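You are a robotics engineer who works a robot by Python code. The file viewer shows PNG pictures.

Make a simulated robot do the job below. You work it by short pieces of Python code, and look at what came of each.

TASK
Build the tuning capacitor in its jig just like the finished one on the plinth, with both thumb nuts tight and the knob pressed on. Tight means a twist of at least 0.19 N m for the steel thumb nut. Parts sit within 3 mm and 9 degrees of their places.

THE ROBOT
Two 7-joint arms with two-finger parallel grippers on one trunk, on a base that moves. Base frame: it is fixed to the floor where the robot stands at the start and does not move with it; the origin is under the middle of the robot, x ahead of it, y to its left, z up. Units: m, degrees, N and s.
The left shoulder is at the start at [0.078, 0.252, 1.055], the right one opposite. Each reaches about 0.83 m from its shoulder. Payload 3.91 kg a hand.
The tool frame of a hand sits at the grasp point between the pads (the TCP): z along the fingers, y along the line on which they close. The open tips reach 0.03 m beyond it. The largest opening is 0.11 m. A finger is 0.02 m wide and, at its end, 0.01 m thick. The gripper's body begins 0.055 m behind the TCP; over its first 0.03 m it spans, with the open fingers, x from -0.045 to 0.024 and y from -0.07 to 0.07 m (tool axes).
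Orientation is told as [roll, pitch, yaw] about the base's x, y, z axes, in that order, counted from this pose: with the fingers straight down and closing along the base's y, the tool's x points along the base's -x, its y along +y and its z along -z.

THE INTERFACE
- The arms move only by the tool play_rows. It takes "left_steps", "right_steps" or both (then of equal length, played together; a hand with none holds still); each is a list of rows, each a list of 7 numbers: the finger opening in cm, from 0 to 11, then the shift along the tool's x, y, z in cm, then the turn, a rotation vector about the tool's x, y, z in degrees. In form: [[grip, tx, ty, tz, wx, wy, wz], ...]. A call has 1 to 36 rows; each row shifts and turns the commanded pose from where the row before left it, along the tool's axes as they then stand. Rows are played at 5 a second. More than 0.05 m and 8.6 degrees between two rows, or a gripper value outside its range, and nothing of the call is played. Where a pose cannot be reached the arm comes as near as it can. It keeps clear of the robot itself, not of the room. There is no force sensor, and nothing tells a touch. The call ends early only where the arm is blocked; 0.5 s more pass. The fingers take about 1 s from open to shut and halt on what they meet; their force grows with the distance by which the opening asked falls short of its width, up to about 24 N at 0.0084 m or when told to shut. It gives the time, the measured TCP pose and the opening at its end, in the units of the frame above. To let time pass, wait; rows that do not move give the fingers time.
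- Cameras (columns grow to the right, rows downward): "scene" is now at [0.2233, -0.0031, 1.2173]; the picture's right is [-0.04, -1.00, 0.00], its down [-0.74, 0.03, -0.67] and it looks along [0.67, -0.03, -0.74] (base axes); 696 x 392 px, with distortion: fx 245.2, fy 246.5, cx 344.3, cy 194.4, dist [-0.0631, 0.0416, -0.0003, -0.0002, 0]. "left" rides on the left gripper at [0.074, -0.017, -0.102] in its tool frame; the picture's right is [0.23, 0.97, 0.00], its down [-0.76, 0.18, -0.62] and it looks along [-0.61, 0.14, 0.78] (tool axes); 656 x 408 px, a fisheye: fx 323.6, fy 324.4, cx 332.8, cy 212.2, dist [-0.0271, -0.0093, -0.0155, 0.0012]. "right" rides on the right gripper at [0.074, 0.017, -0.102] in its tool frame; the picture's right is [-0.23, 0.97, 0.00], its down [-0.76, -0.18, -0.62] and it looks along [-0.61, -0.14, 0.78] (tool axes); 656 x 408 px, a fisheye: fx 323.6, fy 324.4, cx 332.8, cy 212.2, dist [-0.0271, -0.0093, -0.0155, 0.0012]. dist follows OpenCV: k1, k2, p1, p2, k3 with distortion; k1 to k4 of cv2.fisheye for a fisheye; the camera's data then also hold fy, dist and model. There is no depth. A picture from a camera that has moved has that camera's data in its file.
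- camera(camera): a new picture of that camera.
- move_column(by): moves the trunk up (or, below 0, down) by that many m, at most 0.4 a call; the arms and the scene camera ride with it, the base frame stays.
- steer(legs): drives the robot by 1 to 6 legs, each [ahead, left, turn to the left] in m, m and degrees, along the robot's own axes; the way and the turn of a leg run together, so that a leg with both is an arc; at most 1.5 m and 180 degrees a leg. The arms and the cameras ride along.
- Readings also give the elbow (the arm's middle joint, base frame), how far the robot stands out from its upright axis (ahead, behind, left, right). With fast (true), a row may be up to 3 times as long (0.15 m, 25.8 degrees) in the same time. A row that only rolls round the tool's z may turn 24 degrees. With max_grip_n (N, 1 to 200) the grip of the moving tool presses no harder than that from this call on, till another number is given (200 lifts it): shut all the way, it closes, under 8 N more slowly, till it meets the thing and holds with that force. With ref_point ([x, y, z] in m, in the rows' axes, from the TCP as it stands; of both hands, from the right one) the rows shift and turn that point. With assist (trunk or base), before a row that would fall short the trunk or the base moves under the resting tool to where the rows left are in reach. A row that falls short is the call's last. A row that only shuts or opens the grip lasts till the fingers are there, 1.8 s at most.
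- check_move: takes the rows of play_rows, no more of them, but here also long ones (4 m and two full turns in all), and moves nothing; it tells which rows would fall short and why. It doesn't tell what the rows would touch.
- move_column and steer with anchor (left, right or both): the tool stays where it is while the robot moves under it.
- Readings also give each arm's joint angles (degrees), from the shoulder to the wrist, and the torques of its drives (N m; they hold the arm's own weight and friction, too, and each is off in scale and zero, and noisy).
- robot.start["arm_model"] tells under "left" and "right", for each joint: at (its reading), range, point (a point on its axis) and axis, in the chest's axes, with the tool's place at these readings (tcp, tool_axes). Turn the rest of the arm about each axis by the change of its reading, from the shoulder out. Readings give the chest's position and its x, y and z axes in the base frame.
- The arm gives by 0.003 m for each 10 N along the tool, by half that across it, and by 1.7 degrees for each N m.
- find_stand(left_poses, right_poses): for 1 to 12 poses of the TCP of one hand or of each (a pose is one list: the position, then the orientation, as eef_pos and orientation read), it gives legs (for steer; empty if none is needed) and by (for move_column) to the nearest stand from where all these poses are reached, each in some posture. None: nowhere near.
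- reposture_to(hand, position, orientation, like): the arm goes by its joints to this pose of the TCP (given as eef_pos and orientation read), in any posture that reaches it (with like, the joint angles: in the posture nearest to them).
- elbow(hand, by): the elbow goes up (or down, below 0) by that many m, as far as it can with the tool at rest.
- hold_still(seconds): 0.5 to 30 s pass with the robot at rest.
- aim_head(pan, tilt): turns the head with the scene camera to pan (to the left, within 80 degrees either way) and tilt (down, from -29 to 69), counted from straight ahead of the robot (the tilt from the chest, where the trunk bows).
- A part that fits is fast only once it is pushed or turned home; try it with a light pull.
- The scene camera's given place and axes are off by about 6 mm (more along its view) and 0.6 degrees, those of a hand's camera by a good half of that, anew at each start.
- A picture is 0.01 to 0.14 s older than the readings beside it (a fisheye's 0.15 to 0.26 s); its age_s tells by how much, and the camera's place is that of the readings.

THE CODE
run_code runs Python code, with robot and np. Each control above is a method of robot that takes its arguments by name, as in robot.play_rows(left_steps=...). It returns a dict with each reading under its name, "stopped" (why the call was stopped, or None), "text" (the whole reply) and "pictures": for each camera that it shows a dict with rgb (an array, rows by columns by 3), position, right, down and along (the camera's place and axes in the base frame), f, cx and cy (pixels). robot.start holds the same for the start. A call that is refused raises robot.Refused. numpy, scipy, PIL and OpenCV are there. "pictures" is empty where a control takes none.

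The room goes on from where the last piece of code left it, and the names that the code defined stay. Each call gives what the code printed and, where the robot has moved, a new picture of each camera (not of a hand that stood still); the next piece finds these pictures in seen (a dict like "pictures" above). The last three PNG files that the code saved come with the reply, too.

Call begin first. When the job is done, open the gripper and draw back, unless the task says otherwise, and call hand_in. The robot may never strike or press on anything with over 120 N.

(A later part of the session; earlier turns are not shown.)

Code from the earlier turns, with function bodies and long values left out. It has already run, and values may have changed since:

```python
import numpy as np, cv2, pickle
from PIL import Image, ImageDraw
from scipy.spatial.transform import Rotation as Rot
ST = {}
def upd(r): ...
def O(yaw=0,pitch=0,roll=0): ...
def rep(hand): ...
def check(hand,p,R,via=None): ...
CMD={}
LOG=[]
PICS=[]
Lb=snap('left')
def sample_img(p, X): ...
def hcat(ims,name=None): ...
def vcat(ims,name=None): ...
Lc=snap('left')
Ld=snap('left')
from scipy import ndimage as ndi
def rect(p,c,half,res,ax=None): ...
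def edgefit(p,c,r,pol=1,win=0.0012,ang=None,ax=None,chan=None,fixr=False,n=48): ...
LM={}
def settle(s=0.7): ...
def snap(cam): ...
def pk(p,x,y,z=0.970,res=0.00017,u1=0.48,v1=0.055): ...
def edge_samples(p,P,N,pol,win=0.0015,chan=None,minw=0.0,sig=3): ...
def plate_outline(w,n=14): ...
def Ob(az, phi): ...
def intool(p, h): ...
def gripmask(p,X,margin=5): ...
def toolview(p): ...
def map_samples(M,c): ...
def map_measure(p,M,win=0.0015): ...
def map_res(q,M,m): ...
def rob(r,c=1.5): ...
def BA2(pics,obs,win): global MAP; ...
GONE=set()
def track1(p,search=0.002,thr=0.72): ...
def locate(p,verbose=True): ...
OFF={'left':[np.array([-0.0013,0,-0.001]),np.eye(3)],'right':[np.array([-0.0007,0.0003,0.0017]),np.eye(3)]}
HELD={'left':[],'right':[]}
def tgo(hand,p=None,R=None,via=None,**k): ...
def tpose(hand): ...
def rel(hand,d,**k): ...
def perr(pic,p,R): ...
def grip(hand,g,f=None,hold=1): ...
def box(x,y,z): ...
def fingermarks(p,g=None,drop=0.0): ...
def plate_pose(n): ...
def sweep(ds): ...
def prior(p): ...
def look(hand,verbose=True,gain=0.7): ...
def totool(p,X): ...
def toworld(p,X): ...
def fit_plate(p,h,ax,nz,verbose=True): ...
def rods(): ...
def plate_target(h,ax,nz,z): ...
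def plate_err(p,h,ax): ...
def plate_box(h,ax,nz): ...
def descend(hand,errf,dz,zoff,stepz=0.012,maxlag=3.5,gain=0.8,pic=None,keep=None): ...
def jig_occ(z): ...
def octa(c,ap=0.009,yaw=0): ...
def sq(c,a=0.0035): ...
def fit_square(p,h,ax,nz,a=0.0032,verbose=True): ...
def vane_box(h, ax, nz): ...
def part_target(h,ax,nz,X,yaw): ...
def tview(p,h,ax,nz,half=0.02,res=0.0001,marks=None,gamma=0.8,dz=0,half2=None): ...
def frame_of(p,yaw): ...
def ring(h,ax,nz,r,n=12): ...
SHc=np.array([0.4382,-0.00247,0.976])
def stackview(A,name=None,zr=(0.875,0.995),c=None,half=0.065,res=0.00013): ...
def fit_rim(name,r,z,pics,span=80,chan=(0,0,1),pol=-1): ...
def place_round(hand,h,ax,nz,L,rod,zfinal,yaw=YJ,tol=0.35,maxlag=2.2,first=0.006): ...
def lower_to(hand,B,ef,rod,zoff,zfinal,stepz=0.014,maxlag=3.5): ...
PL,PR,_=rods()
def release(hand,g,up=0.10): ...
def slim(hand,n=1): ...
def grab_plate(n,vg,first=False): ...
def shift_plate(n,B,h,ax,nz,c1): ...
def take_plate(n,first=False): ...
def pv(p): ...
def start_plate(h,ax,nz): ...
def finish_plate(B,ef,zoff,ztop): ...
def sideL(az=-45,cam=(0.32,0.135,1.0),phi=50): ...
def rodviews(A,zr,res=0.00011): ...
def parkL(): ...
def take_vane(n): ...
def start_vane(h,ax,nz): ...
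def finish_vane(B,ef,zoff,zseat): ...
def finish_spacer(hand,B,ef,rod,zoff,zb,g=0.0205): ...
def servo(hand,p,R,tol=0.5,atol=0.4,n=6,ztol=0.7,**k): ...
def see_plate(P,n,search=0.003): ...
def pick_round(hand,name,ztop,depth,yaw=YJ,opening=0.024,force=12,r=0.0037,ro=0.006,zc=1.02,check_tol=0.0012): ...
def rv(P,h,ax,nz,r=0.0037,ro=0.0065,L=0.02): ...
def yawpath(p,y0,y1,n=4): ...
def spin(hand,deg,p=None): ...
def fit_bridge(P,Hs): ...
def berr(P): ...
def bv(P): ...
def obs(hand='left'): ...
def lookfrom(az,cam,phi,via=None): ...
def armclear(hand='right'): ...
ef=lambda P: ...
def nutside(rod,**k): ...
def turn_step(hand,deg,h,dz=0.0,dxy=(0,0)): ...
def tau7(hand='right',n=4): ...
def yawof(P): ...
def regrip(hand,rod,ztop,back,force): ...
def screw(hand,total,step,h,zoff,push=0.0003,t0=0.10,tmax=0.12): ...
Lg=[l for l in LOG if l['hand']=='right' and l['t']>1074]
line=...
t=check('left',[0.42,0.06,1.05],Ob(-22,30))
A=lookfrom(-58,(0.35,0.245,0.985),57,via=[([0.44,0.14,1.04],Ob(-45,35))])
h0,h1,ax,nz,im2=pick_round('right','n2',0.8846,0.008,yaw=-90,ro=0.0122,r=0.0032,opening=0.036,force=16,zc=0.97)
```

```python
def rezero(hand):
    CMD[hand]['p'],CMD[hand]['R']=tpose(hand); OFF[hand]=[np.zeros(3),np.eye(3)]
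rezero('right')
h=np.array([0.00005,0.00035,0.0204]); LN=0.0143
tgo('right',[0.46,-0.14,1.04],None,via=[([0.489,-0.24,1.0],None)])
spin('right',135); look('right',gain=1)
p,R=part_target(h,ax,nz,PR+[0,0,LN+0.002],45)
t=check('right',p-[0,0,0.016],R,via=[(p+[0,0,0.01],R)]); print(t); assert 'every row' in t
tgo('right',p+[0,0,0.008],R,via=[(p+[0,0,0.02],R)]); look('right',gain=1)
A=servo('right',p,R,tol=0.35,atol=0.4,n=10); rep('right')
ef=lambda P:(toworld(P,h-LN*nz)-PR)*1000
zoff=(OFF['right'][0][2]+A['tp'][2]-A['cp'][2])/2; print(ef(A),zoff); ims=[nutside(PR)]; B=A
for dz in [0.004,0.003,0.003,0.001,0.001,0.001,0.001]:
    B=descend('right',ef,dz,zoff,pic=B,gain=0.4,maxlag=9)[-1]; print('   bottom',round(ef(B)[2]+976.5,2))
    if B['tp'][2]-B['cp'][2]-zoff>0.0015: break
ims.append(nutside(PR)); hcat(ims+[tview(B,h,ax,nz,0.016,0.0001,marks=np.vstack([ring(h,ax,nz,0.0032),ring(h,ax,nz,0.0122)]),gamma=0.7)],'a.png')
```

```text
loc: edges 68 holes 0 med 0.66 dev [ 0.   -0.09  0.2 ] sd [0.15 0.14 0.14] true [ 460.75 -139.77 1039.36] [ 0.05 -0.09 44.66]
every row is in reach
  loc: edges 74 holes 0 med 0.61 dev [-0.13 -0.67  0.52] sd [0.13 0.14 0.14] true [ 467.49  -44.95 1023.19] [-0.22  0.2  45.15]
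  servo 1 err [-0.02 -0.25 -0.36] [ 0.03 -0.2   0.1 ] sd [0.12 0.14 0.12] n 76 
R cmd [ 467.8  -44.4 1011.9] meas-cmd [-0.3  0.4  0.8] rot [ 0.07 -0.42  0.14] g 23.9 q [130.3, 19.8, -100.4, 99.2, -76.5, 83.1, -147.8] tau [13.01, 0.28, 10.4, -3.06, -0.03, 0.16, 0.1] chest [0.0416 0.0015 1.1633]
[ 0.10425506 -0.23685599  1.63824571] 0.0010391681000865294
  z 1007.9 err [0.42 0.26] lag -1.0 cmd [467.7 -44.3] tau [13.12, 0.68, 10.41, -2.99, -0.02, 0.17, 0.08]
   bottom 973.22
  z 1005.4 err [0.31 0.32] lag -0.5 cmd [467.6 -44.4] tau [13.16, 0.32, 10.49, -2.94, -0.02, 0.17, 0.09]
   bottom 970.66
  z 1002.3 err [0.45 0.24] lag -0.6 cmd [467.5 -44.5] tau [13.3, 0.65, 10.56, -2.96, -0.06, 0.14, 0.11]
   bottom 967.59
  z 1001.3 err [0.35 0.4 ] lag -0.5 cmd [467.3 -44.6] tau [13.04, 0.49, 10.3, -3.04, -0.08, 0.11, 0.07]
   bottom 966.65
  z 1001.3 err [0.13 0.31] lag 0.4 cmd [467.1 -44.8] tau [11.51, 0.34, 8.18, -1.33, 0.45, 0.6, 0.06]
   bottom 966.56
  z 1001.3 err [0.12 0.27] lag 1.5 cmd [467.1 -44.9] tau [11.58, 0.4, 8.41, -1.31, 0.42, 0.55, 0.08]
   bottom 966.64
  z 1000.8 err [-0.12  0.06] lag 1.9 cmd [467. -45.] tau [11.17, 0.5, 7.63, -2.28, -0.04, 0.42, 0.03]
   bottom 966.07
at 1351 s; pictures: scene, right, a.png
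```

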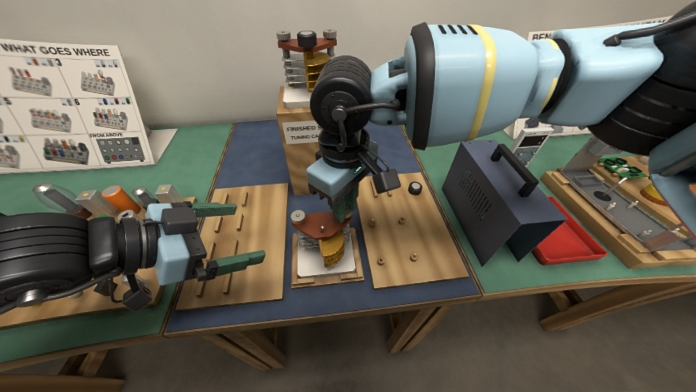

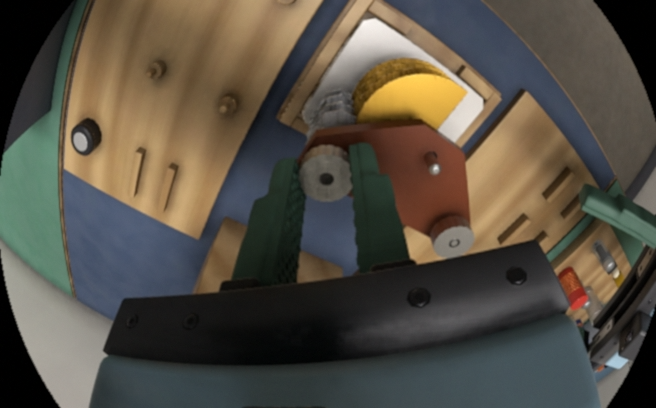

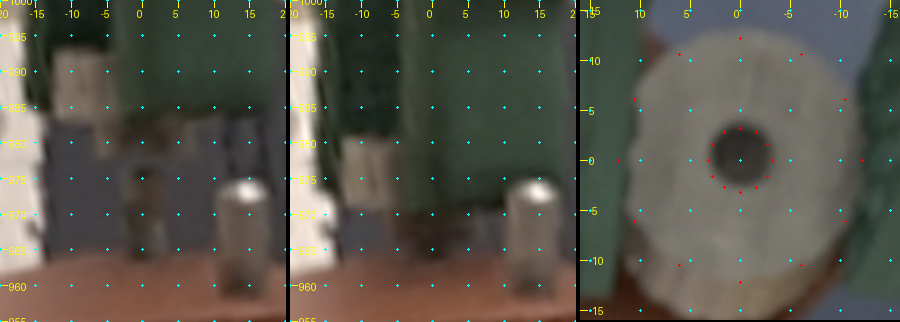

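```python
def screw(hand,total,step,h,zoff,push=0.0003,tmax=0.25):
    done=0; dz=0; T=[]; T2=[]; Z=[]; hit=False
    while done<total-1e-6:
        turn_step(hand,-step,h,dz); t=LOG[-1]['tau'][6]; done+=step; P=look(hand,False,gain=0); lag=P['tp'][2]-P['cp'][2]-zoff
        T.append(t); T2.append(P['tau'][6]); Z.append(round(float(ef(P)[2]+976.5),1))
        dz=-0.5*np.clip(push-lag,-0.002,0.0006)
        if t>tmax: hit=True; break
        if P['q'][6]>168-step: break
    print('  turned',done,'q7',P['q'][6],'moving',T,'rest',T2,'z',Z[0],Z[-1],'g',P['grip'])
    return P,hit,done
zoff=0.0003
B,hit,d=screw('right',260,20,h,zoff,push=0.0012); TR_=d; ims=[nutside(PR)]
for k in range(2):
    h,ax,nz,zoff,t0=regrip('right',PR,0.9805-0.00075*(k+1),ST['right_joint angles'][6]+145,200)
    B,hit,d=screw('right',260,20,h,zoff,push=0.0002); TR_+=d; ims.append(nutside(PR))
    if hit: break
hcat(ims,'a.png')
```

```text
turned 260 q7 105.7 moving [0.17, 0.16, 0.17, 0.11, 0.14, 0.14, 0.16, 0.16, 0.14, 0.17, 0.18, 0.14, 0.16] rest [0.14, 0.09, 0.12, 0.13, 0.11, 0.13, 0.11, 0.1, 0.11, 0.13, 0.14, 0.15, 0.11] z 965.9 963.4 g 0.0234
  open 0.0333
  servo 2 err [0.34 0.08 0.45] [-0.12 -0.19 -0.11] sd [0.12 0.12 0.11] n 75 
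  nut in tool [ 0.35  0.56 20.65] rim [ 0.79  0.6  20.65]
  grip 0.0232 t0 0.095 zoff -0.3 [129.2, 20.0, -100.2, 99.7, -78.2, 82.7, -137.5]
  turned 260 q7 114.4 moving [0.15, 0.18, 0.18, 0.15, 0.08, 0.13, 0.16, 0.16, 0.12, 0.15, 0.1, 0.17, 0.15] rest [0.09, 0.15, 0.13, 0.15, 0.12, 0.11, 0.13, 0.13, 0.12, 0.14, 0.11, 0.06, 0.12] z 964.9 964.3 g 0.0232
  open 0.0331
  servo 4 err [-0.01  0.29 -0.3 ] [ 0.07 -0.02 -0.03] sd [0.12 0.12 0.12] n 73 
  nut in tool [ 0.18  0.09 19.9 ] rim [-0.14  0.52 19.9 ]
  grip 0.0234 t0 0.098 zoff -0.2 [129.0, 20.3, -98.4, 100.0, -78.5, 84.1, -136.7]
  turned 260 q7 114.8 moving [0.15, 0.14, 0.16, 0.03, 0.15, 0.17, 0.16, 0.14, 0.03, 0.14, 0.15, 0.15, 0.02] rest [0.03, 0.04, 0.06, 0.08, 0.07, 0.05, 0.04, 0.07, 0.05, 0.03, 0.06, 0.05, 0.05] z 964.8 965.7 g 0.023
at 1442 s; pictures: scene, right, a.png
```

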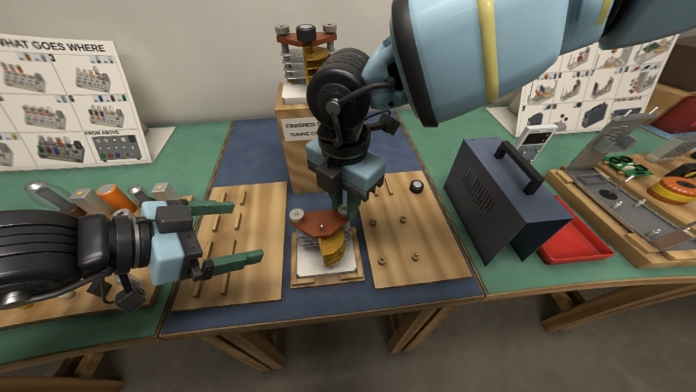

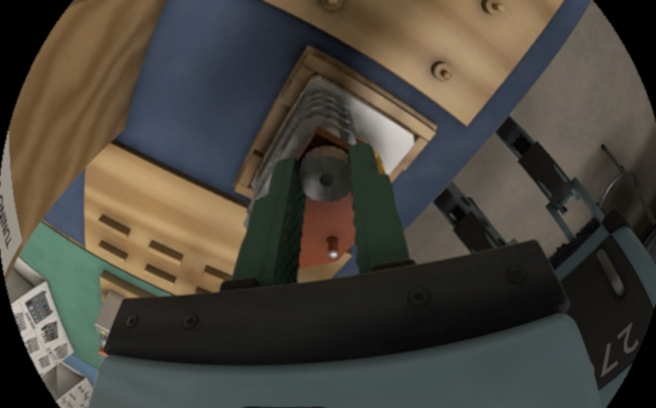

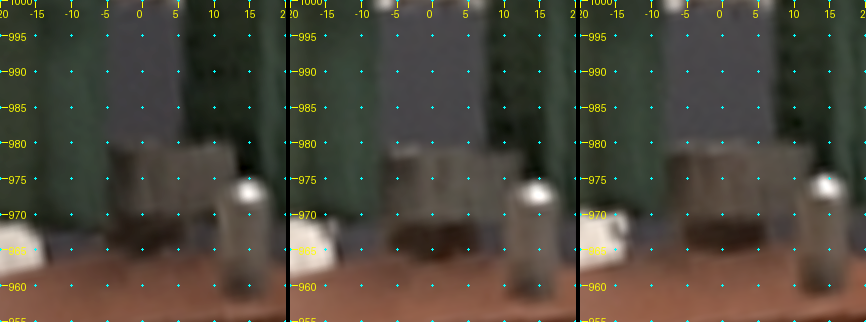

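```python
ims=[]
for k in range(4):
    h,ax,nz,zoff,t0=regrip('right',PR,0.9784-0.0007*k,ST['right_joint angles'][6]+145,200)
    B,hit,d=screw('right',260,20,h,zoff,push=0.0002,tmax=0.275); TR_+=d; ims.append(nutside(PR))
    if hit: break
print(TR_); hcat(ims+[tview(B,h,ax,nz,0.016,0.0001,gamma=0.7)],'a.png')
```

```text
open 0.0333
  servo 5 err [ 0.55 -0.2   0.02] [ 0.22 -0.05 -0.06] sd [0.12 0.11 0.12] n 74 NOT IN TOL
  nut in tool [ 0.4   0.78 20.22] rim [ 0.46  0.78 20.22]
  grip 0.0236 t0 0.112 zoff -0.0 [127.8, 20.4, -98.7, 99.8, -79.2, 83.6, -136.6]
  turned 260 q7 118.6 moving [0.16, 0.14, 0.13, 0.14, 0.14, 0.05, 0.17, 0.13, 0.17, 0.17, 0.12, 0.18, 0.18] rest [0.09, 0.14, 0.05, 0.12, 0.13, 0.1, 0.12, 0.15, 0.14, 0.14, 0.14, 0.12, 0.13] z 964.4 963.7 g 0.023
  open 0.0329
  servo 1 err [ 0.26  0.18 -0.19] [ 0.07 -0.06 -0.04] sd [0.12 0.12 0.12] n 73 
  nut in tool [ 0.35  0.36 20.01] rim [ 0.61  0.84 20.01]
  grip 0.0242 t0 0.095 zoff -0.5 [122.7, 20.3, -96.9, 99.1, -82.4, 84.9, -140.2]
  turned 260 q7 115.5 moving [0.13, 0.04, 0.16, 0.16, 0.16, 0.18, 0.16, 0.18, 0.17, 0.2, 0.17, 0.13, 0.19] rest [0.03, 0.05, 0.06, 0.05, 0.04, 0.11, 0.06, 0.14, 0.1, 0.12, 0.11, 0.09, 0.05] z 963.7 963.6 g 0.0229
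  open 0.033
  servo 4 err [ 0.33 -0.2  -0.11] [-0.04  0.24 -0.02] sd [0.11 0.11 0.12] n 75 
  nut in tool [ 0.06  0.67 20.1 ] rim [ 0.1   0.79 20.1 ]
  grip 0.0239 t0 0.098 zoff -0.6 [122.3, 20.2, -97.3, 98.7, -82.3, 84.7, -141.2]
  turned 240 q7 96.8 moving [0.12, 0.18, 0.06, 0.2, 0.19, 0.21, 0.21, 0.23, 0.22, 0.23, 0.12, 0.33] rest [0.09, 0.08, 0.08, 0.13, 0.11, 0.11, 0.11, 0.14, 0.12, 0.15, 0.14, 0.27] z 963.0 963.9 g 0.0232
1540
at 1549 s; pictures: scene, right, a.png
```

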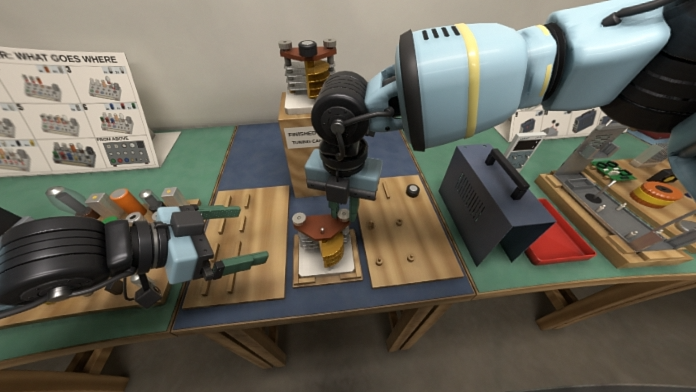

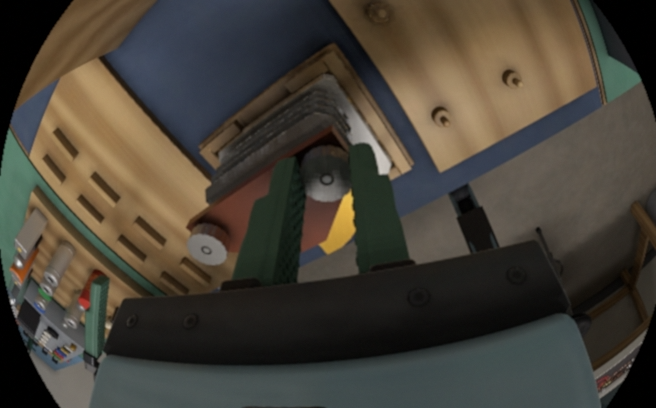

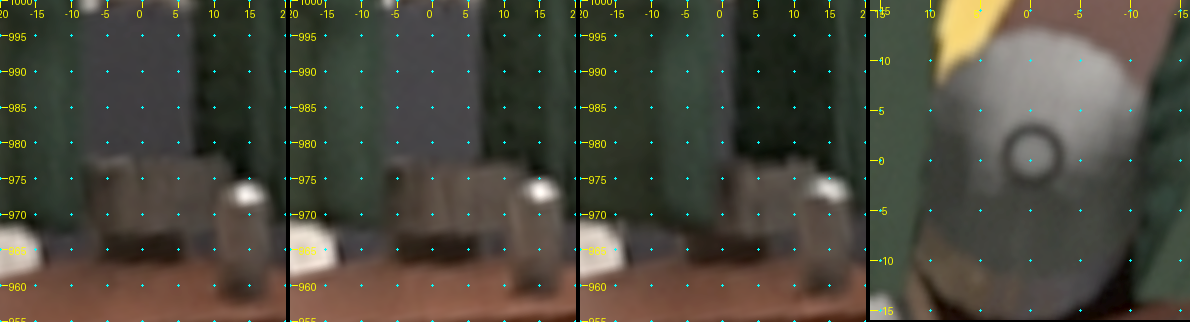

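```python
def tighten(h,nmax,step,tmax):
    for i in range(nmax):
        turn_step('right',-step,h); t=LOG[-1]['tau'][6]; P=look('right',False,gain=0); Lo=obs()
        print('  q7',P['q'][6],'yaw',round(yawof(P),2),'yaw-cmd',round(np.degrees(Rot.from_matrix(P['tR']@P['cR'].T).as_rotvec())[2],2),'moving',t,'rest',P['tau'][6],'z',round(P['tp'][2]*1000,1),'g',P['grip'])
        SEQ.append((P,Lo))
        if t>tmax: break
    return P
SEQ=[]
B=tighten(h,8,4,0.41)
hcat([tview(P,h,ax,nz,0.014,0.00014,gamma=0.7,half2=0.019) for P,_ in SEQ],'a.png')
```

```text
q7 100.2 yaw 155.4 yaw-cmd -0.23 moving 0.53 rest 0.45 z 998.6 g 0.023
at 1550 s; pictures: scene, right, a.png
```

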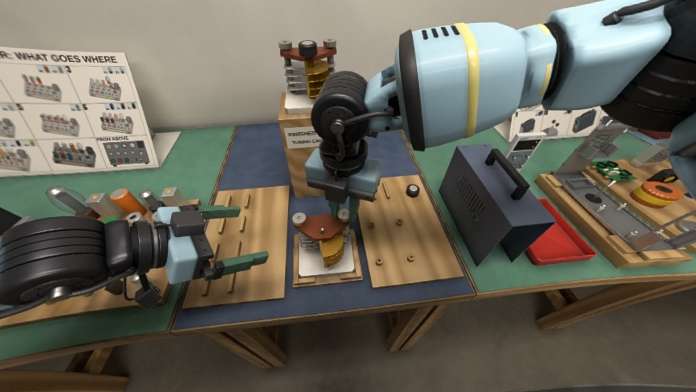

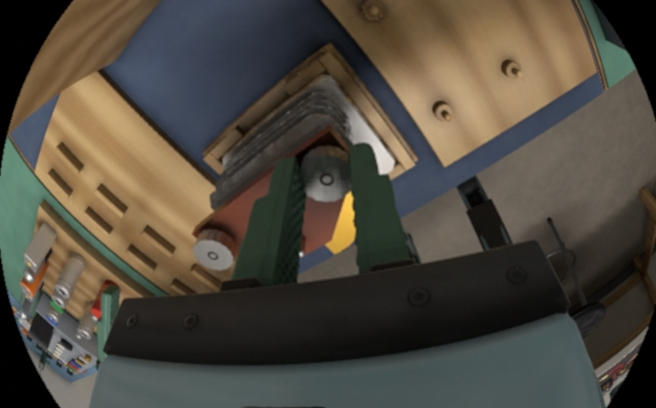

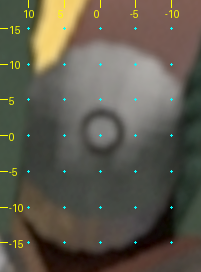

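```python
print(tau7())
print(grip('right',0.034,hold=2)); HELD['right']=[]; print('free',tau7())
rel('right',[0,0,0.02],step=0.01); spin('right',ST['right_joint angles'][6]+120); look('right',gain=1)
R=O(yawof(PICS[-1])); tgo('right',[PL[0],PL[1],1.017],R); look('right',gain=1)
ef=lambda P:(toworld(P,h-LN*nz)-PL)*1000
h,ax,nz,zoff,t0=regrip('right',PL,0.9768,1,200)
def tighten(h,nmax,step,tmax):
    T=[]
    for i in range(nmax):
        turn_step('right',-step,h); t=LOG[-1]['tau'][6]; settle(0.5); T.append((t,ST['right_joint torques'][6]))
        if t>tmax or T[-1][1]>tmax-0.05: break
    P=look('right',False,gain=0); print('  turned',step*len(T),'q7',P['q'][6],'z',round(P['tp'][2]*1000,1),'moving/rest',T)
    return P
B=tighten(h,30,3,0.37)
```

```text
0.45249999999999996
0.0342
free 0.10749999999999998
  loc: edges 75 holes 0 med 0.48 dev [-0.05  0.02  0.81] sd [0.12 0.11 0.12] true [ 467.77  -44.08 1018.81] [ 0.21 -0.12 15.13]
  loc: edges 51 holes 0 med 0.57 dev [ 0.13 -0.43 -0.47] sd [0.16 0.11 0.13] true [ 469.53   40.79 1018.19] [ 0.18 -0.13 15.07]
  open 0.0328
  servo 5 err [ 0.25 -0.58  0.37] [ 0.22 -0.07  0.04] sd [0.11 0.1  0.12] n 46 NOT IN TOL
  nut in tool [ 0.13  0.91 20.57] rim [ 0.23  0.41 20.57]
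  grip 0.0234 t0 0.095 zoff 0.4 [121.4, 6.8, -92.8, 88.2, -83.4, 88.0, -114.7]
  turned 54 q7 -61.3 z 997.3 moving/rest [(0.28, 0.2), (0.26, 0.22), (0.32, 0.26), (0.31, 0.2), (0.31, 0.21), (0.29, 0.21), (0.34, 0.22), (0.29, 0.24), (0.33, 0.21), (0.3, 0.23), (0.34, 0.26), (0.29, 0.25), (0.3, 0.23), (0.36, 0.23), (0.33, 0.23), (0.32, 0.24), (0.35, 0.22), (0.38, 0.21)]
at 1589 s; pictures: scene, right
```

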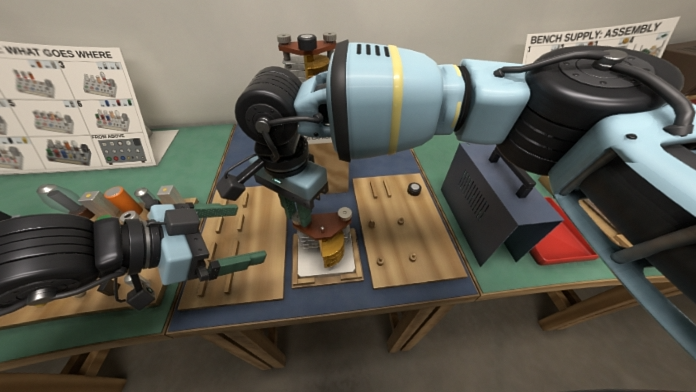

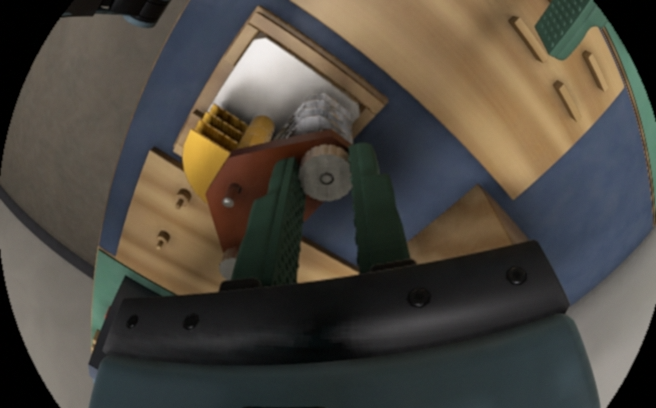

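```python
def tighten(h,nmax,step,tmov,trest):
    T=[]
    for i in range(nmax):
        turn_step('right',-step,h); t=LOG[-1]['tau'][6]; settle(0.5); T.append((t,ST['right_joint torques'][6]))
        if t>tmov or T[-1][1]>trest: break
    P=look('right',False,gain=0); print('  turned',step*len(T),'q7',P['q'][6],'z',round(P['tp'][2]*1000,1),'moving/rest',T)
    return P
B=tighten(h,30,3,0.50,0.34)
hcat([nutside(PL),tview(B,h,ax,nz,0.016,0.0001,gamma=0.7)],'a.png')
```

```text
turned 57 q7 -4.6 z 997.8 moving/rest [(0.32, 0.26), (0.35, 0.25), (0.35, 0.28), (0.37, 0.23), (0.34, 0.28), (0.38, 0.28), (0.36, 0.25), (0.4, 0.29), (0.37, 0.28), (0.39, 0.28), (0.37, 0.34), (0.31, 0.25), (0.29, 0.32), (0.19, 0.21), (0.2, 0.22), (0.22, 0.13), (0.12, 0.12), (0.25, 0.19), (0.38, 0.39)]
at 1607 s; pictures: scene, right, a.png
```

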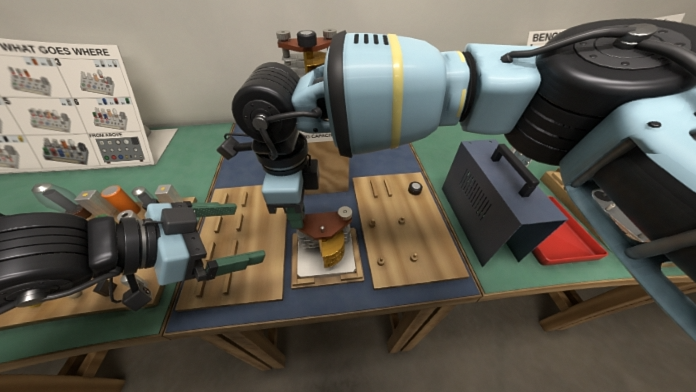

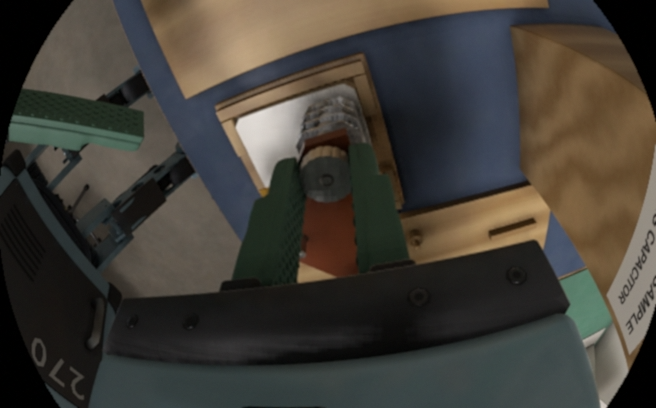

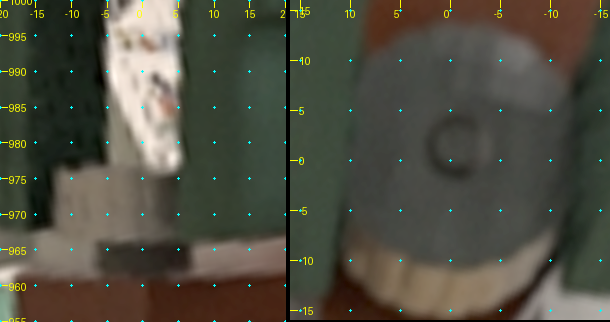

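```python
Rs=[p for p in PICS if p['cam']=='right'][-3:]
print([(p['id'],p['q'][6],p['grip'],(totool(p,[PL[0],PL[1],0.9763])*1000).round(2)) for p in Rs])
def unroll(p,c,z0=0.9665,z1=0.9765,r=0.0122,half=70,res=0.25):
    az=np.degrees(np.arctan2(p['position'][1]-c[1],p['position'][0]-c[0])); t=np.radians(az+np.arange(-half,half,res)); zz=np.linspace(z1,z0,60)
    X=np.stack([c[0]+r*np.cos(t)[None,:]+0*zz[:,None],c[1]+r*np.sin(t)[None,:]+0*zz[:,None],zz[:,None]+0*t[None,:]],2)
    I=sample_img(p,X).astype(float); I=np.clip((I-I.mean())*3+128,0,255); return Image.fromarray(I.astype(np.uint8))
Ll=[p for p in PICS if p['cam']=='left'][-1]
hcat([vcat([unroll(p,PL) for p in Rs]+[unroll(Ll,PL)])]+[tview(p,h,ax,nz,0.014,0.00012,gamma=0.7,half2=0.019) for p in Rs],'a.png')
print([(round(l['q'][6]),l['tau']) for l in LOG[-12:]])
```

```text
[(893, -114.7, 0.0328, array([ 0.13,  0.9 , 21.07])), (894, -61.3, 0.0234, array([ 0.14,  0.01, 20.97])), (895, -4.6, 0.0234, array([-0.97, -0.32, 21.52]))]
[(-38, [13.7, 0.81, 10.21, -2.34, 0.09, 0.05, 0.4]), (-35, [13.61, 0.9, 10.21, -2.33, 0.06, 0.01, 0.37]), (-32, [13.35, 0.84, 10.11, -3.24, -0.09, 0.24, 0.39]), (-28, [13.4, 1.18, 9.97, -1.37, 0.37, 0.28, 0.37]), (-26, [13.37, 1.48, 9.66, -1.66, 0.29, 0.45, 0.31]), (-22, [12.31, 1.34, 9.15, -2.84, 0.06, 0.1, 0.29]), (-20, [12.79, 0.66, 8.91, -2.58, 0.12, 0.11, 0.19]), (-17, [13.42, 1.01, 9.87, -2.44, 0.1, 0.12, 0.2]), (-14, [13.71, 0.87, 10.03, -2.5, 0.01, 0.06, 0.22]), (-11, [13.63, 0.81, 10.13, -2.72, 0.09, 0.08, 0.12]), (-8, [13.57, 0.9, 10.05, -2.54, 0.06, 0.12, 0.25]), (-5, [13.87, 1.1, 10.83, -1.79, 0.44, 0.27, 0.38])]
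at 1607 s; pictures: a.png
```

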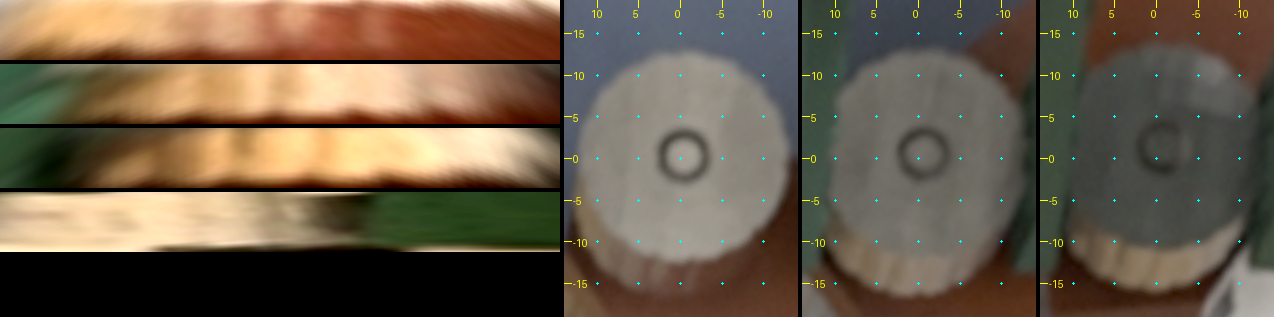

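```python
def nut_angle(p,c,z=0.9763):
    I,s=rect(p,[c[0],c[1],z],0.012,0.00015); I=I.mean(2); yy,xx=np.meshgrid(s,s,indexing='ij'); rr=np.hypot(xx,yy)
    ty=np.abs(yy*p['tR'][0,1]+xx*p['tR'][1,1]); M=((rr>0.0042)&(rr<0.0102)&(ty<0.0085)).astype(float)
    lo=ndi.gaussian_filter(I*M,9)/np.maximum(ndi.gaussian_filter(M,9),1e-6); D=(I-lo)[M>0]; U_,V_=yy[M>0],xx[M>0]
    A_=np.arange(0,180,0.5); S=[]
    for a in np.radians(A_):
        t=(-U_*np.sin(a)+V_*np.cos(a))/0.0004+30; k=t.astype(int); n=np.bincount(k,minlength=60); S.append((np.bincount(k,D,60)**2/np.maximum(n,8)).sum())
    S=ndi.gaussian_filter1d(np.array(S),2,mode='wrap'); return float(A_[S.argmax()]),round(float(S.max()/np.median(S)),1)
for p in Rs: print(p['id'],'hand yaw',round(yawof(p),1),'nut',nut_angle(p,PL))
def tighten(rod,nmax,step,trest=0.50):
    T=[]
    for i in range(nmax):
        turn_step('right',-step,h); t=LOG[-1]['tau'][6]; P=look('right',False,gain=0); T.append(P['tau'][6])
        print('   yaw',round(yawof(P),1),'nut',nut_angle(P,rod),'moving',t,'rest',P['tau'][6],'g',P['grip'],'in tool',(totool(P,[rod[0],rod[1],0.9763])*1000).round(1))
        if T[-1]>trest or (len(T)>2 and T[-1]<max(T)-0.06): break
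    return P
h,ax,nz,zoff,t0=regrip('right',PL,0.9763,70,200); print(nut_angle(PICS[-1],PL))
B=tighten(PL,12,2.5)
```

```text
893 hand yaw 16.0 nut (10.0, 3.9)
894 hand yaw -38.0 nut (134.5, 8.5)
895 hand yaw -94.7 nut (79.5, 2.1)
  open 0.0331
  servo 5 err [-0.45  0.34  0.11] [-0.17  0.01 -0.02] sd [0.11 0.09 0.15] n 84 NOT IN TOL
  nut in tool [-0.53  0.29 20.31] rim [-0.69  0.11 20.31]
  grip 0.0231 t0 0.1 zoff -0.0 [121.5, 6.4, -94.3, 87.8, -82.8, 87.0, -73.8]
(148.5, 4.1)
   yaw -27.1 nut (146.0, 5.8) moving 0.43 rest 0.43 g 0.0234 in tool [-0.7  0.1 20.2]
   yaw -29.7 nut (142.5, 5.4) moving 0.42 rest 0.4 g 0.0238 in tool [-0.1  0.2 20.2]
   yaw -32.2 nut (140.0, 5.4) moving 0.38 rest 0.34 g 0.0239 in tool [-0.   0.1 20.2]
at 1623 s; pictures: scene, right
```

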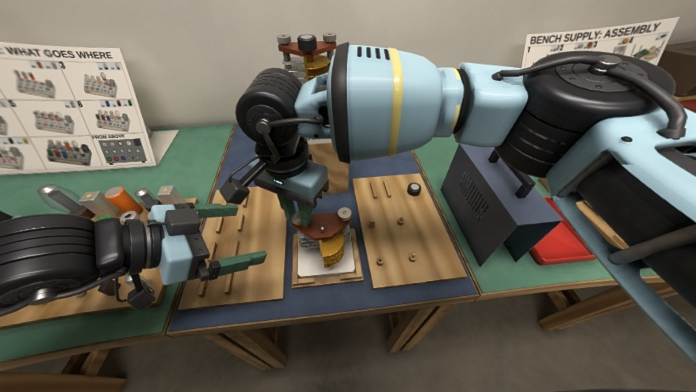

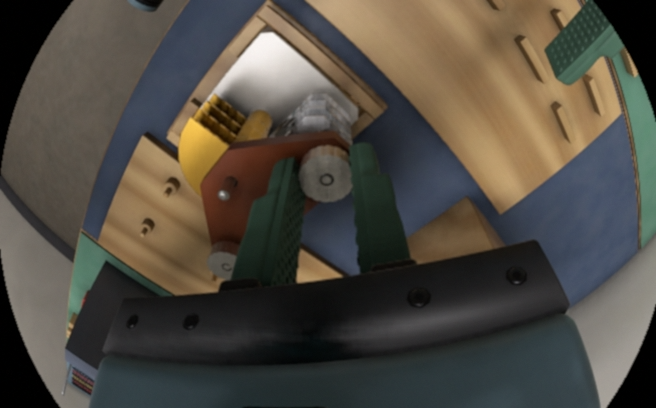

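```python
def tighten(rod,nmax,step):
    T=[]
    for i in range(nmax):
        turn_step('right',-step,h); t=LOG[-1]['tau'][6]; P=look('right',False,gain=0); T.append((round(float(yawof(P)),1),t,P['tau'][6],round(P['grip']*1000,1))); SEQ.append(obs())
        if len(T)>2 and T[-1][2]<max(x[2] for x in T)-0.07: break
    print('   yaw, moving, rest, opening',T); return P
SEQ=[]
h,ax,nz,zoff,t0=regrip('right',PL,0.9760,11,200)
B=tighten(PL,10,1.0)
h,ax,nz,zoff,t0=regrip('right',PL,0.9760,-21-yawof(B),200)
B=tighten(PL,2,6.0)
vcat([unroll(p,PL,half=85,res=0.2) for p in SEQ],'a.png')
```

```text
open 0.033
  servo 0 err [ 0.06 -0.18 -0.45] [-0.05  0.17  0.02] sd [0.11 0.09 0.14] n 85 
  nut in tool [ 0.07  0.53 19.75] rim [-0.46  0.22 19.75]
  grip 0.023 t0 0.095 zoff -0.2 [121.1, 6.5, -93.9, 87.8, -83.1, 87.2, -77.3]
   yaw, moving, rest, opening [(-22.5, 0.38, 0.35, 22.8), (-23.5, 0.46, 0.34, 23.3), (-24.5, 0.51, 0.42, 23.3), (-25.5, 0.54, 0.5, 23.4), (-26.4, 0.5, 0.48, 23.3), (-27.5, 0.46, 0.44, 23.2), (-28.5, 0.45, 0.41, 23.4)]
  open 0.0337
  servo 0 err [-0.04  0.23  0.51] [-0.04 -0.21  0.  ] sd [0.11 0.09 0.14] n 86 
  nut in tool [-0.04  0.14 20.72] rim [-0.37  0.09 20.72]
  grip 0.0232 t0 0.103 zoff 0.1 [121.1, 6.6, -93.7, 88.0, -83.5, 87.3, -77.2]
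   yaw, moving, rest, opening [(-27.5, 0.46, 0.48, 23.1), (-33.7, 0.36, 0.32, 24.0)]
at 1645 s; pictures: scene, a.png
```

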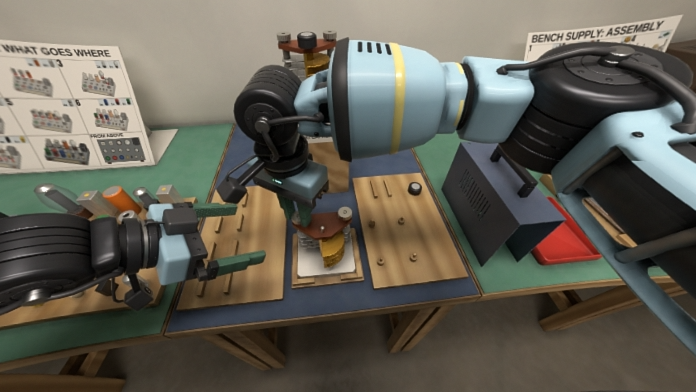

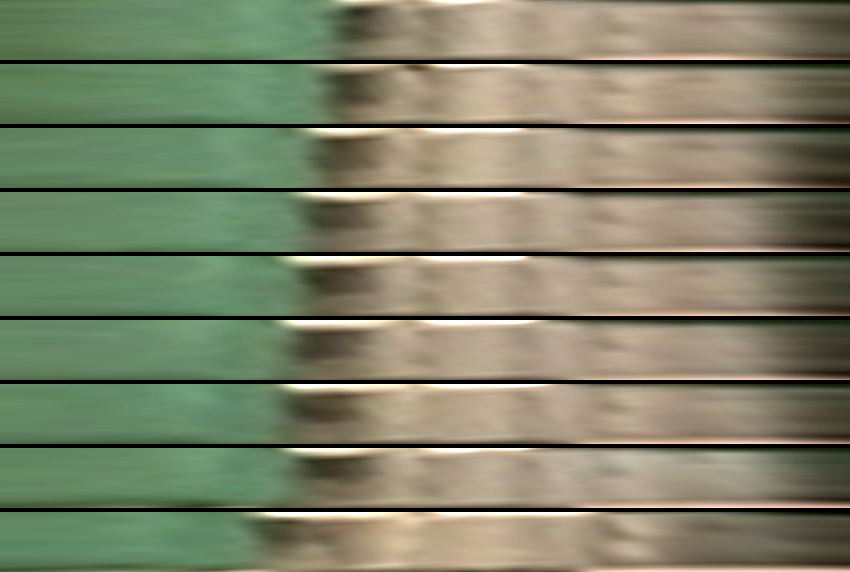

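```python
print(grip('right',0.034,hold=2)); HELD['right']=[]
rel('right',[0,0,0.02],step=0.01)
tgo('right',[PR[0],PR[1],1.017],O(-20)); look('right',gain=1)
ef=lambda P:(toworld(P,h-LN*nz)-PR)*1000; SEQ=[]
h,ax,nz,zoff,t0=regrip('right',PR,0.9760,0.5,200)
B=tighten(PR,12,1.0)
vcat([unroll(p,PR,half=85,res=0.2) for p in SEQ],'a.png')
```

```text
0.0337
  loc: edges 80 holes 0 med 0.54 dev [-0.07 -0.37 -0.05] sd [0.13 0.11 0.12] true [ 465.38  -43.55 1016.56] [  0.15   0.34 -20.07]
  open 0.0337
  servo 1 err [ 0.16 -0.2  -0.04] [ 0.29  0.25 -0.01] sd [0.12 0.11 0.14] n 63 
  nut in tool [ 0.1   0.41 20.16] rim [ 0.16  0.03 20.16]
  grip 0.0228 t0 0.1 zoff 0.4 [123.4, 20.6, -95.5, 99.6, -82.2, 86.1, -81.5]
   yaw, moving, rest, opening [(-20.8, 0.36, 0.37, 22.9), (-21.8, 0.4, 0.37, 23.2), (-22.7, 0.45, 0.37, 23.2), (-23.7, 0.49, 0.49, 23.2), (-24.6, 0.55, 0.48, 23.3), (-25.6, 0.51, 0.46, 23.3), (-26.7, 0.48, 0.43, 23.4), (-27.7, 0.44, 0.42, 23.5), (-28.8, 0.41, 0.41, 23.6)]
at 1665 s; pictures: scene, right, a.png
```

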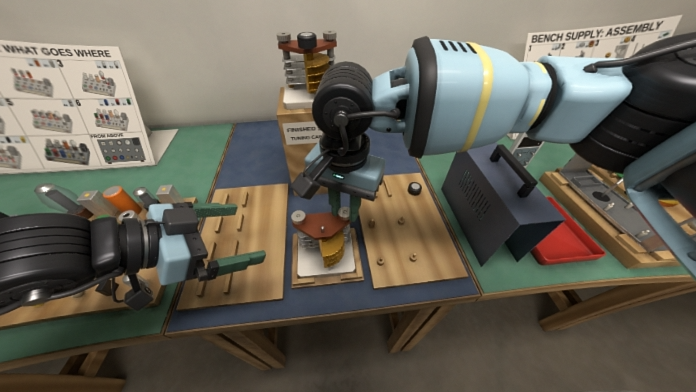

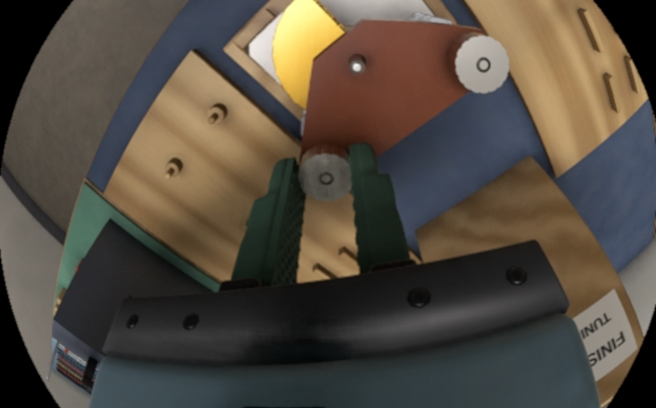

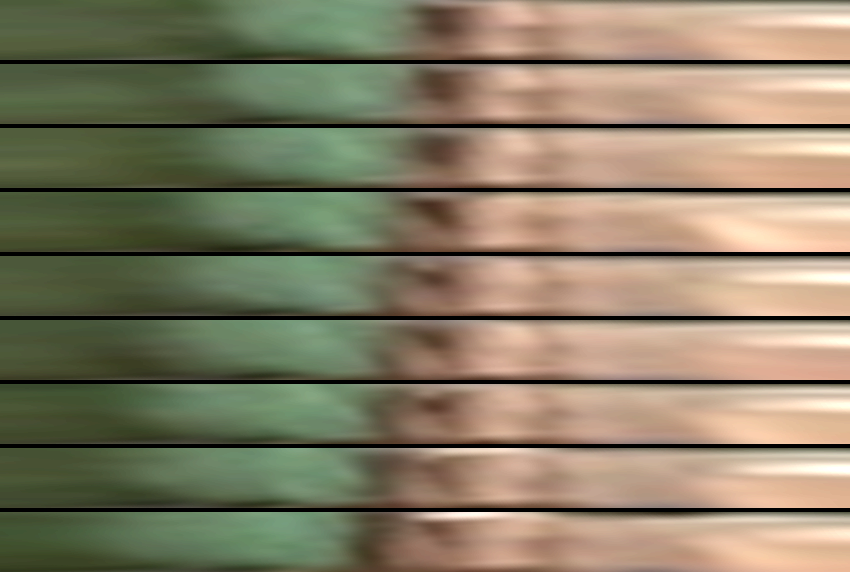

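```python
grip('right',0.034,hold=2); HELD['right']=[]; rel('right',[0,0,0.04],step=0.01)
rep('right')
import inspect
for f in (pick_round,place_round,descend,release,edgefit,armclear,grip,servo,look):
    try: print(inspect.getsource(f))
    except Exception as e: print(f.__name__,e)
```

```text
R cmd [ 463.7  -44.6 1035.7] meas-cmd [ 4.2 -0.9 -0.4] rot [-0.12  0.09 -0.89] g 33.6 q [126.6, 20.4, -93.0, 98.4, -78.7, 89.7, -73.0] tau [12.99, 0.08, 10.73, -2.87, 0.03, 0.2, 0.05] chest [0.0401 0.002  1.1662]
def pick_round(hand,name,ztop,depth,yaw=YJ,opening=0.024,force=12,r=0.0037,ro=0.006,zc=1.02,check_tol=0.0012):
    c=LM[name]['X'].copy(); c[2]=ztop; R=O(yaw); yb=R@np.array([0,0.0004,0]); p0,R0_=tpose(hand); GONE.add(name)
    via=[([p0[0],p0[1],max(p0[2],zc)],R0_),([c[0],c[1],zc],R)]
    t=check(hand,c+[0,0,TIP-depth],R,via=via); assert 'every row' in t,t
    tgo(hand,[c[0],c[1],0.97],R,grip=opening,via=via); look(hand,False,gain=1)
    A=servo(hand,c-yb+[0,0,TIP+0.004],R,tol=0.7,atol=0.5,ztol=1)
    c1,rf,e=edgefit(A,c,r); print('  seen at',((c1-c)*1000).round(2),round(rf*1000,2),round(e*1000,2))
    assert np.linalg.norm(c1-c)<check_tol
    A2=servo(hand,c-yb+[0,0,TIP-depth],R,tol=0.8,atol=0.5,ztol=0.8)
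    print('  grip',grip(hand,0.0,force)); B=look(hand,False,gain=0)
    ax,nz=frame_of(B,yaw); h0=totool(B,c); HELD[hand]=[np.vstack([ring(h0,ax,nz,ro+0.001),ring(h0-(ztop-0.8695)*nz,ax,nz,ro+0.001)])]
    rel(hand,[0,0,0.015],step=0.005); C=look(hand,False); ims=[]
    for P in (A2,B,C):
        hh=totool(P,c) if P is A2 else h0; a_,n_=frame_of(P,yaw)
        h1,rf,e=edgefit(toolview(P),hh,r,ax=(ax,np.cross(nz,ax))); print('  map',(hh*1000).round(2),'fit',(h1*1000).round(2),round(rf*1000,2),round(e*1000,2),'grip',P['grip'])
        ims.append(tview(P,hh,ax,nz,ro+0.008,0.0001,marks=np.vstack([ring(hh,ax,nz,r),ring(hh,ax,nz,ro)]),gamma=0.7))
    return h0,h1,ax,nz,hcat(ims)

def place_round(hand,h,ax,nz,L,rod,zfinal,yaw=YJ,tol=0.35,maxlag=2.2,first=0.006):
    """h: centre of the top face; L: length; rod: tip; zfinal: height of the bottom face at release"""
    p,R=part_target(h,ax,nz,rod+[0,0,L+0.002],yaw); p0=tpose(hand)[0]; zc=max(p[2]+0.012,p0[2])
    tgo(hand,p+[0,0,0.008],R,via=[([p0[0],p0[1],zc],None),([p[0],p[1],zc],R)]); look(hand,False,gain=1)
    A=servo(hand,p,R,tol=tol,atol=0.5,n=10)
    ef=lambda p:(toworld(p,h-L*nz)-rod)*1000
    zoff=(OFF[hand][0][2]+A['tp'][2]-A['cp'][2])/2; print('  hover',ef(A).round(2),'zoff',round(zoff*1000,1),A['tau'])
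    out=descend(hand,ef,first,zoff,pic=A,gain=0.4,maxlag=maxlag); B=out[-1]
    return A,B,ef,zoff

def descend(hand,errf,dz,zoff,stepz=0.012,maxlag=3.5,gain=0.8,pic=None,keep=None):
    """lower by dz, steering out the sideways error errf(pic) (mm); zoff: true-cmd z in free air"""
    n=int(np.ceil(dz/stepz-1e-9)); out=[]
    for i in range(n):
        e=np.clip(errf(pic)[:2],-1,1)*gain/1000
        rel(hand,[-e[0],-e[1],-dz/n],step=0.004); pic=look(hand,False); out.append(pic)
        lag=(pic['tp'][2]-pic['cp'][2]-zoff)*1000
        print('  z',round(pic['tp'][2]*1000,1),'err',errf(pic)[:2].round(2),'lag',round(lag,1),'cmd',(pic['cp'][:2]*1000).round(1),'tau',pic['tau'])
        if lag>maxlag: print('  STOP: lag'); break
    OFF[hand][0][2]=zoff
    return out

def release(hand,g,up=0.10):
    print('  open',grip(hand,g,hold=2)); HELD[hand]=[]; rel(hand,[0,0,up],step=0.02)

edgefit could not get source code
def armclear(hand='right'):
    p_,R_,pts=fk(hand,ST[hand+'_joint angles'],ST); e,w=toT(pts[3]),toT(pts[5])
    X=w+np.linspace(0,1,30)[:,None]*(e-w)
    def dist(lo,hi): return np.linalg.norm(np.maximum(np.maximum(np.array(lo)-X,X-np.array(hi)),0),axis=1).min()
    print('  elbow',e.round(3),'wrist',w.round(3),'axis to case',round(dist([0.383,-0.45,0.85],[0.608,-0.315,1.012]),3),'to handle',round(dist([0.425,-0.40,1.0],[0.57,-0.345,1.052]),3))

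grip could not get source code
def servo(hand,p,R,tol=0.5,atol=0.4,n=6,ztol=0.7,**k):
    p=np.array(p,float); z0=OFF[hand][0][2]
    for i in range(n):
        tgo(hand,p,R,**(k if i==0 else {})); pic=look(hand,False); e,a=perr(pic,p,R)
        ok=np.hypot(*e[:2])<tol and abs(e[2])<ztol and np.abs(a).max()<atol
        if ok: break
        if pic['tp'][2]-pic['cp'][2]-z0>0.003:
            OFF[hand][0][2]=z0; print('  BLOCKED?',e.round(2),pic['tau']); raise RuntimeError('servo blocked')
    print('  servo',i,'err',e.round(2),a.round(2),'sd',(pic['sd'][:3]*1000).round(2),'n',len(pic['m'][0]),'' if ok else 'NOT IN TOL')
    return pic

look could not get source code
at 1667 s; pictures: scene, right
```

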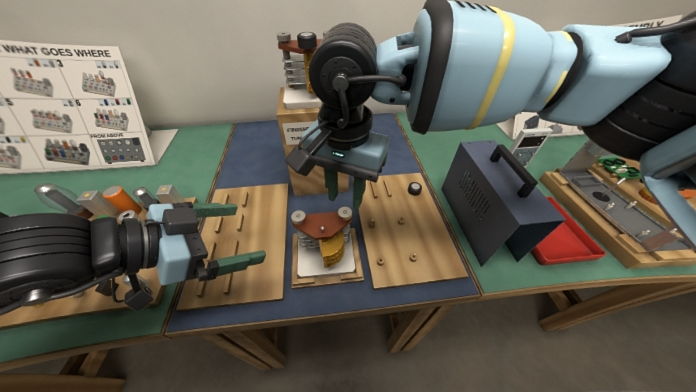

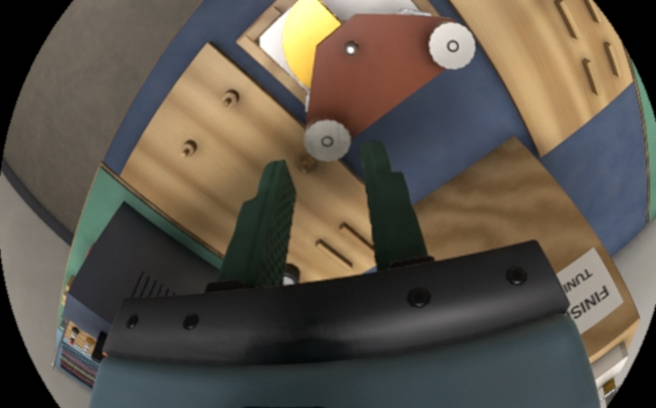

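```python
print(LM['knob']); print(OFF); print(GONE); print(list(LM.keys()))
armclear()
c=LM['knob']['X'].copy()
print(check('right',[c[0],c[1],0.99],O(-90),via=[([0.4676,-0.0443,1.06],O(-29)),([0.52,-0.17,1.06],O(-60)),([c[0],c[1],1.06],O(-90))]))
from PIL import Image
for n,P in (('Lb',Lb),('Lc',Lc),('Ld',Ld)):
    print(n,P['rgb'].shape)
Image.fromarray(np.vstack([np.hstack([Lb['rgb'],Lc['rgb']]),np.hstack([Ld['rgb'],Ld['rgb']*0])])).save('samples.png')
```

```text
{'X': array([ 0.5984205, -0.237854 ,  0.8884908]), 'r': 0.0105, 'ro': 0.014, 'pol': -1, 'sd': array([0.00027618, 0.00026835, 0.00077156])}
{'left': [array([-0.00096271, -0.00050026,  0.00051794]), array([[ 0.99999769, -0.00213702,  0.00022826],
       [ 0.00213689,  0.99999755,  0.00058202],
       [-0.0002295 , -0.00058153,  0.9999998 ]])], 'right': [array([ 0.00388486, -0.00007188,  0.00042414]), array([[ 0.99997497,  0.00705763,  0.00049447],
       [-0.0070596 ,  0.99996663,  0.00411   ],
       [-0.00046545, -0.00411338,  0.99999143]])]}
{'n2', 's3', 'p3L', 'p3R', 'p4L', 't2', 's6', 'p2L', 's2', 'v1', 't1', 'v4', 'bL', 'p1R', 'p1L', 'v3', 's1', 'p4R', 'bC', 's4', 'v2', 'p2R', 's5', 'n1', 'bR'}
['p1R', 'p1L', 'p2R', 'p2L', 'p3R', 'p3L', 'p4R', 'p4L', 's1', 's2', 's3', 's4', 's5', 's6', 't1', 't2', 'n1', 'n2', 'bL', 'bR', 'bC', 'v1', 'v2', 'v3', 'v4', 'knob']
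  elbow [ 0.375 -0.337  1.222] wrist [ 0.469 -0.043  1.225] axis to case 0.21 to handle 0.178
every row is in reach
Lb (408, 656, 3)
Lc (408, 656, 3)
Ld (408, 656, 3)
at 1667 s; pictures: scene, samples.png
```

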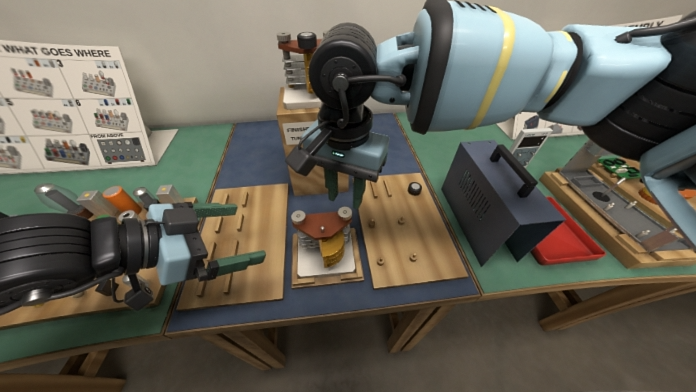

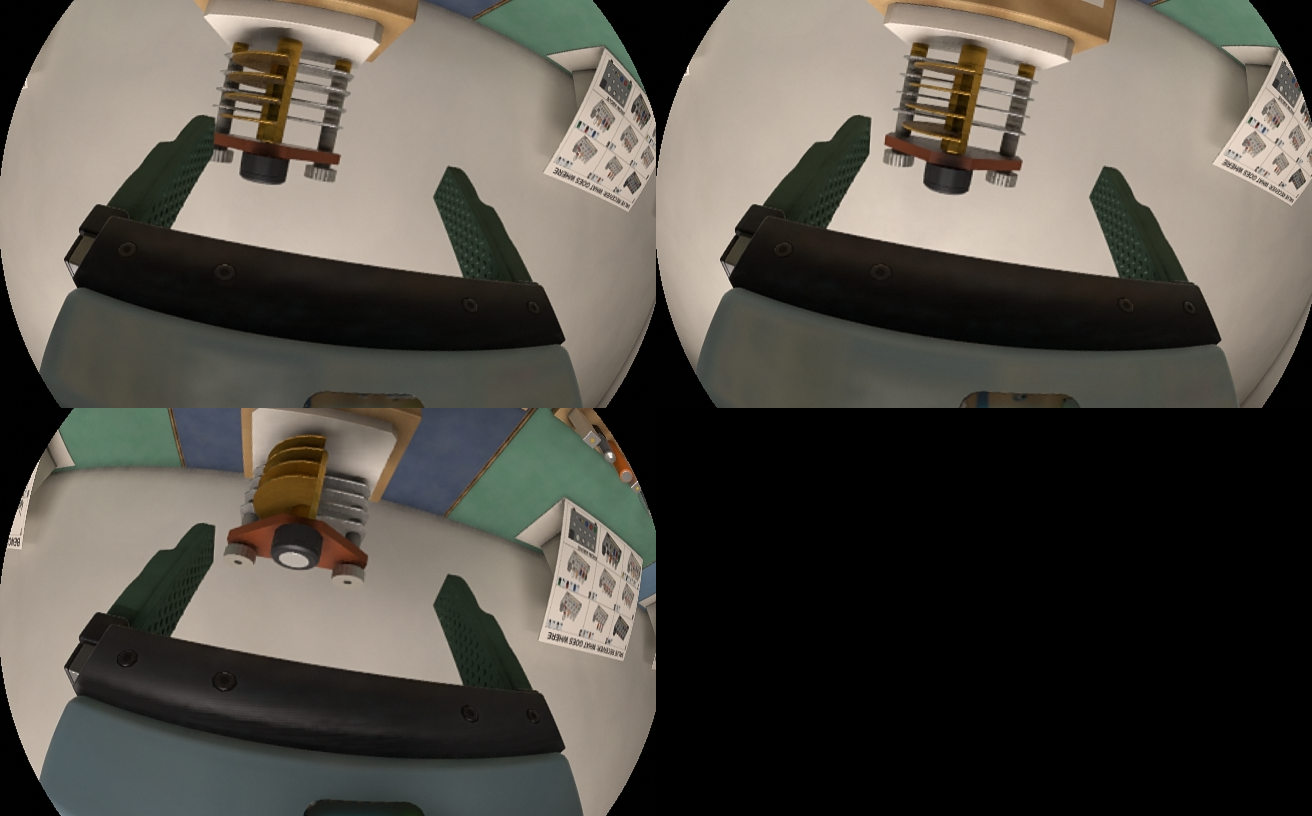

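```python
tgo('right',[c[0],c[1],1.04],O(-90),grip=0.046,via=[([0.4676,-0.0443,1.06],O(-29)),([0.52,-0.17,1.06],O(-60)),([c[0],c[1],1.06],O(-90))])
rep('right'); armclear()
```

```text
R cmd [ 594.5 -237.8 1039.6] meas-cmd [ 2.7 -2.8 -0.3] rot [-0.04 -0.17 -0.91] g 45.3 q [127.0, 35.2, -97.1, 75.9, -80.4, 91.9, -49.1] tau [14.0, -0.18, 9.86, -1.9, -0.12, 0.06, 0.15] chest [0.0402 0.0006 1.1622]
  elbow [ 0.342 -0.418  1.21 ] wrist [ 0.595 -0.242  1.228] axis to case 0.201 to handle 0.164
at 1670 s; pictures: scene, right
```

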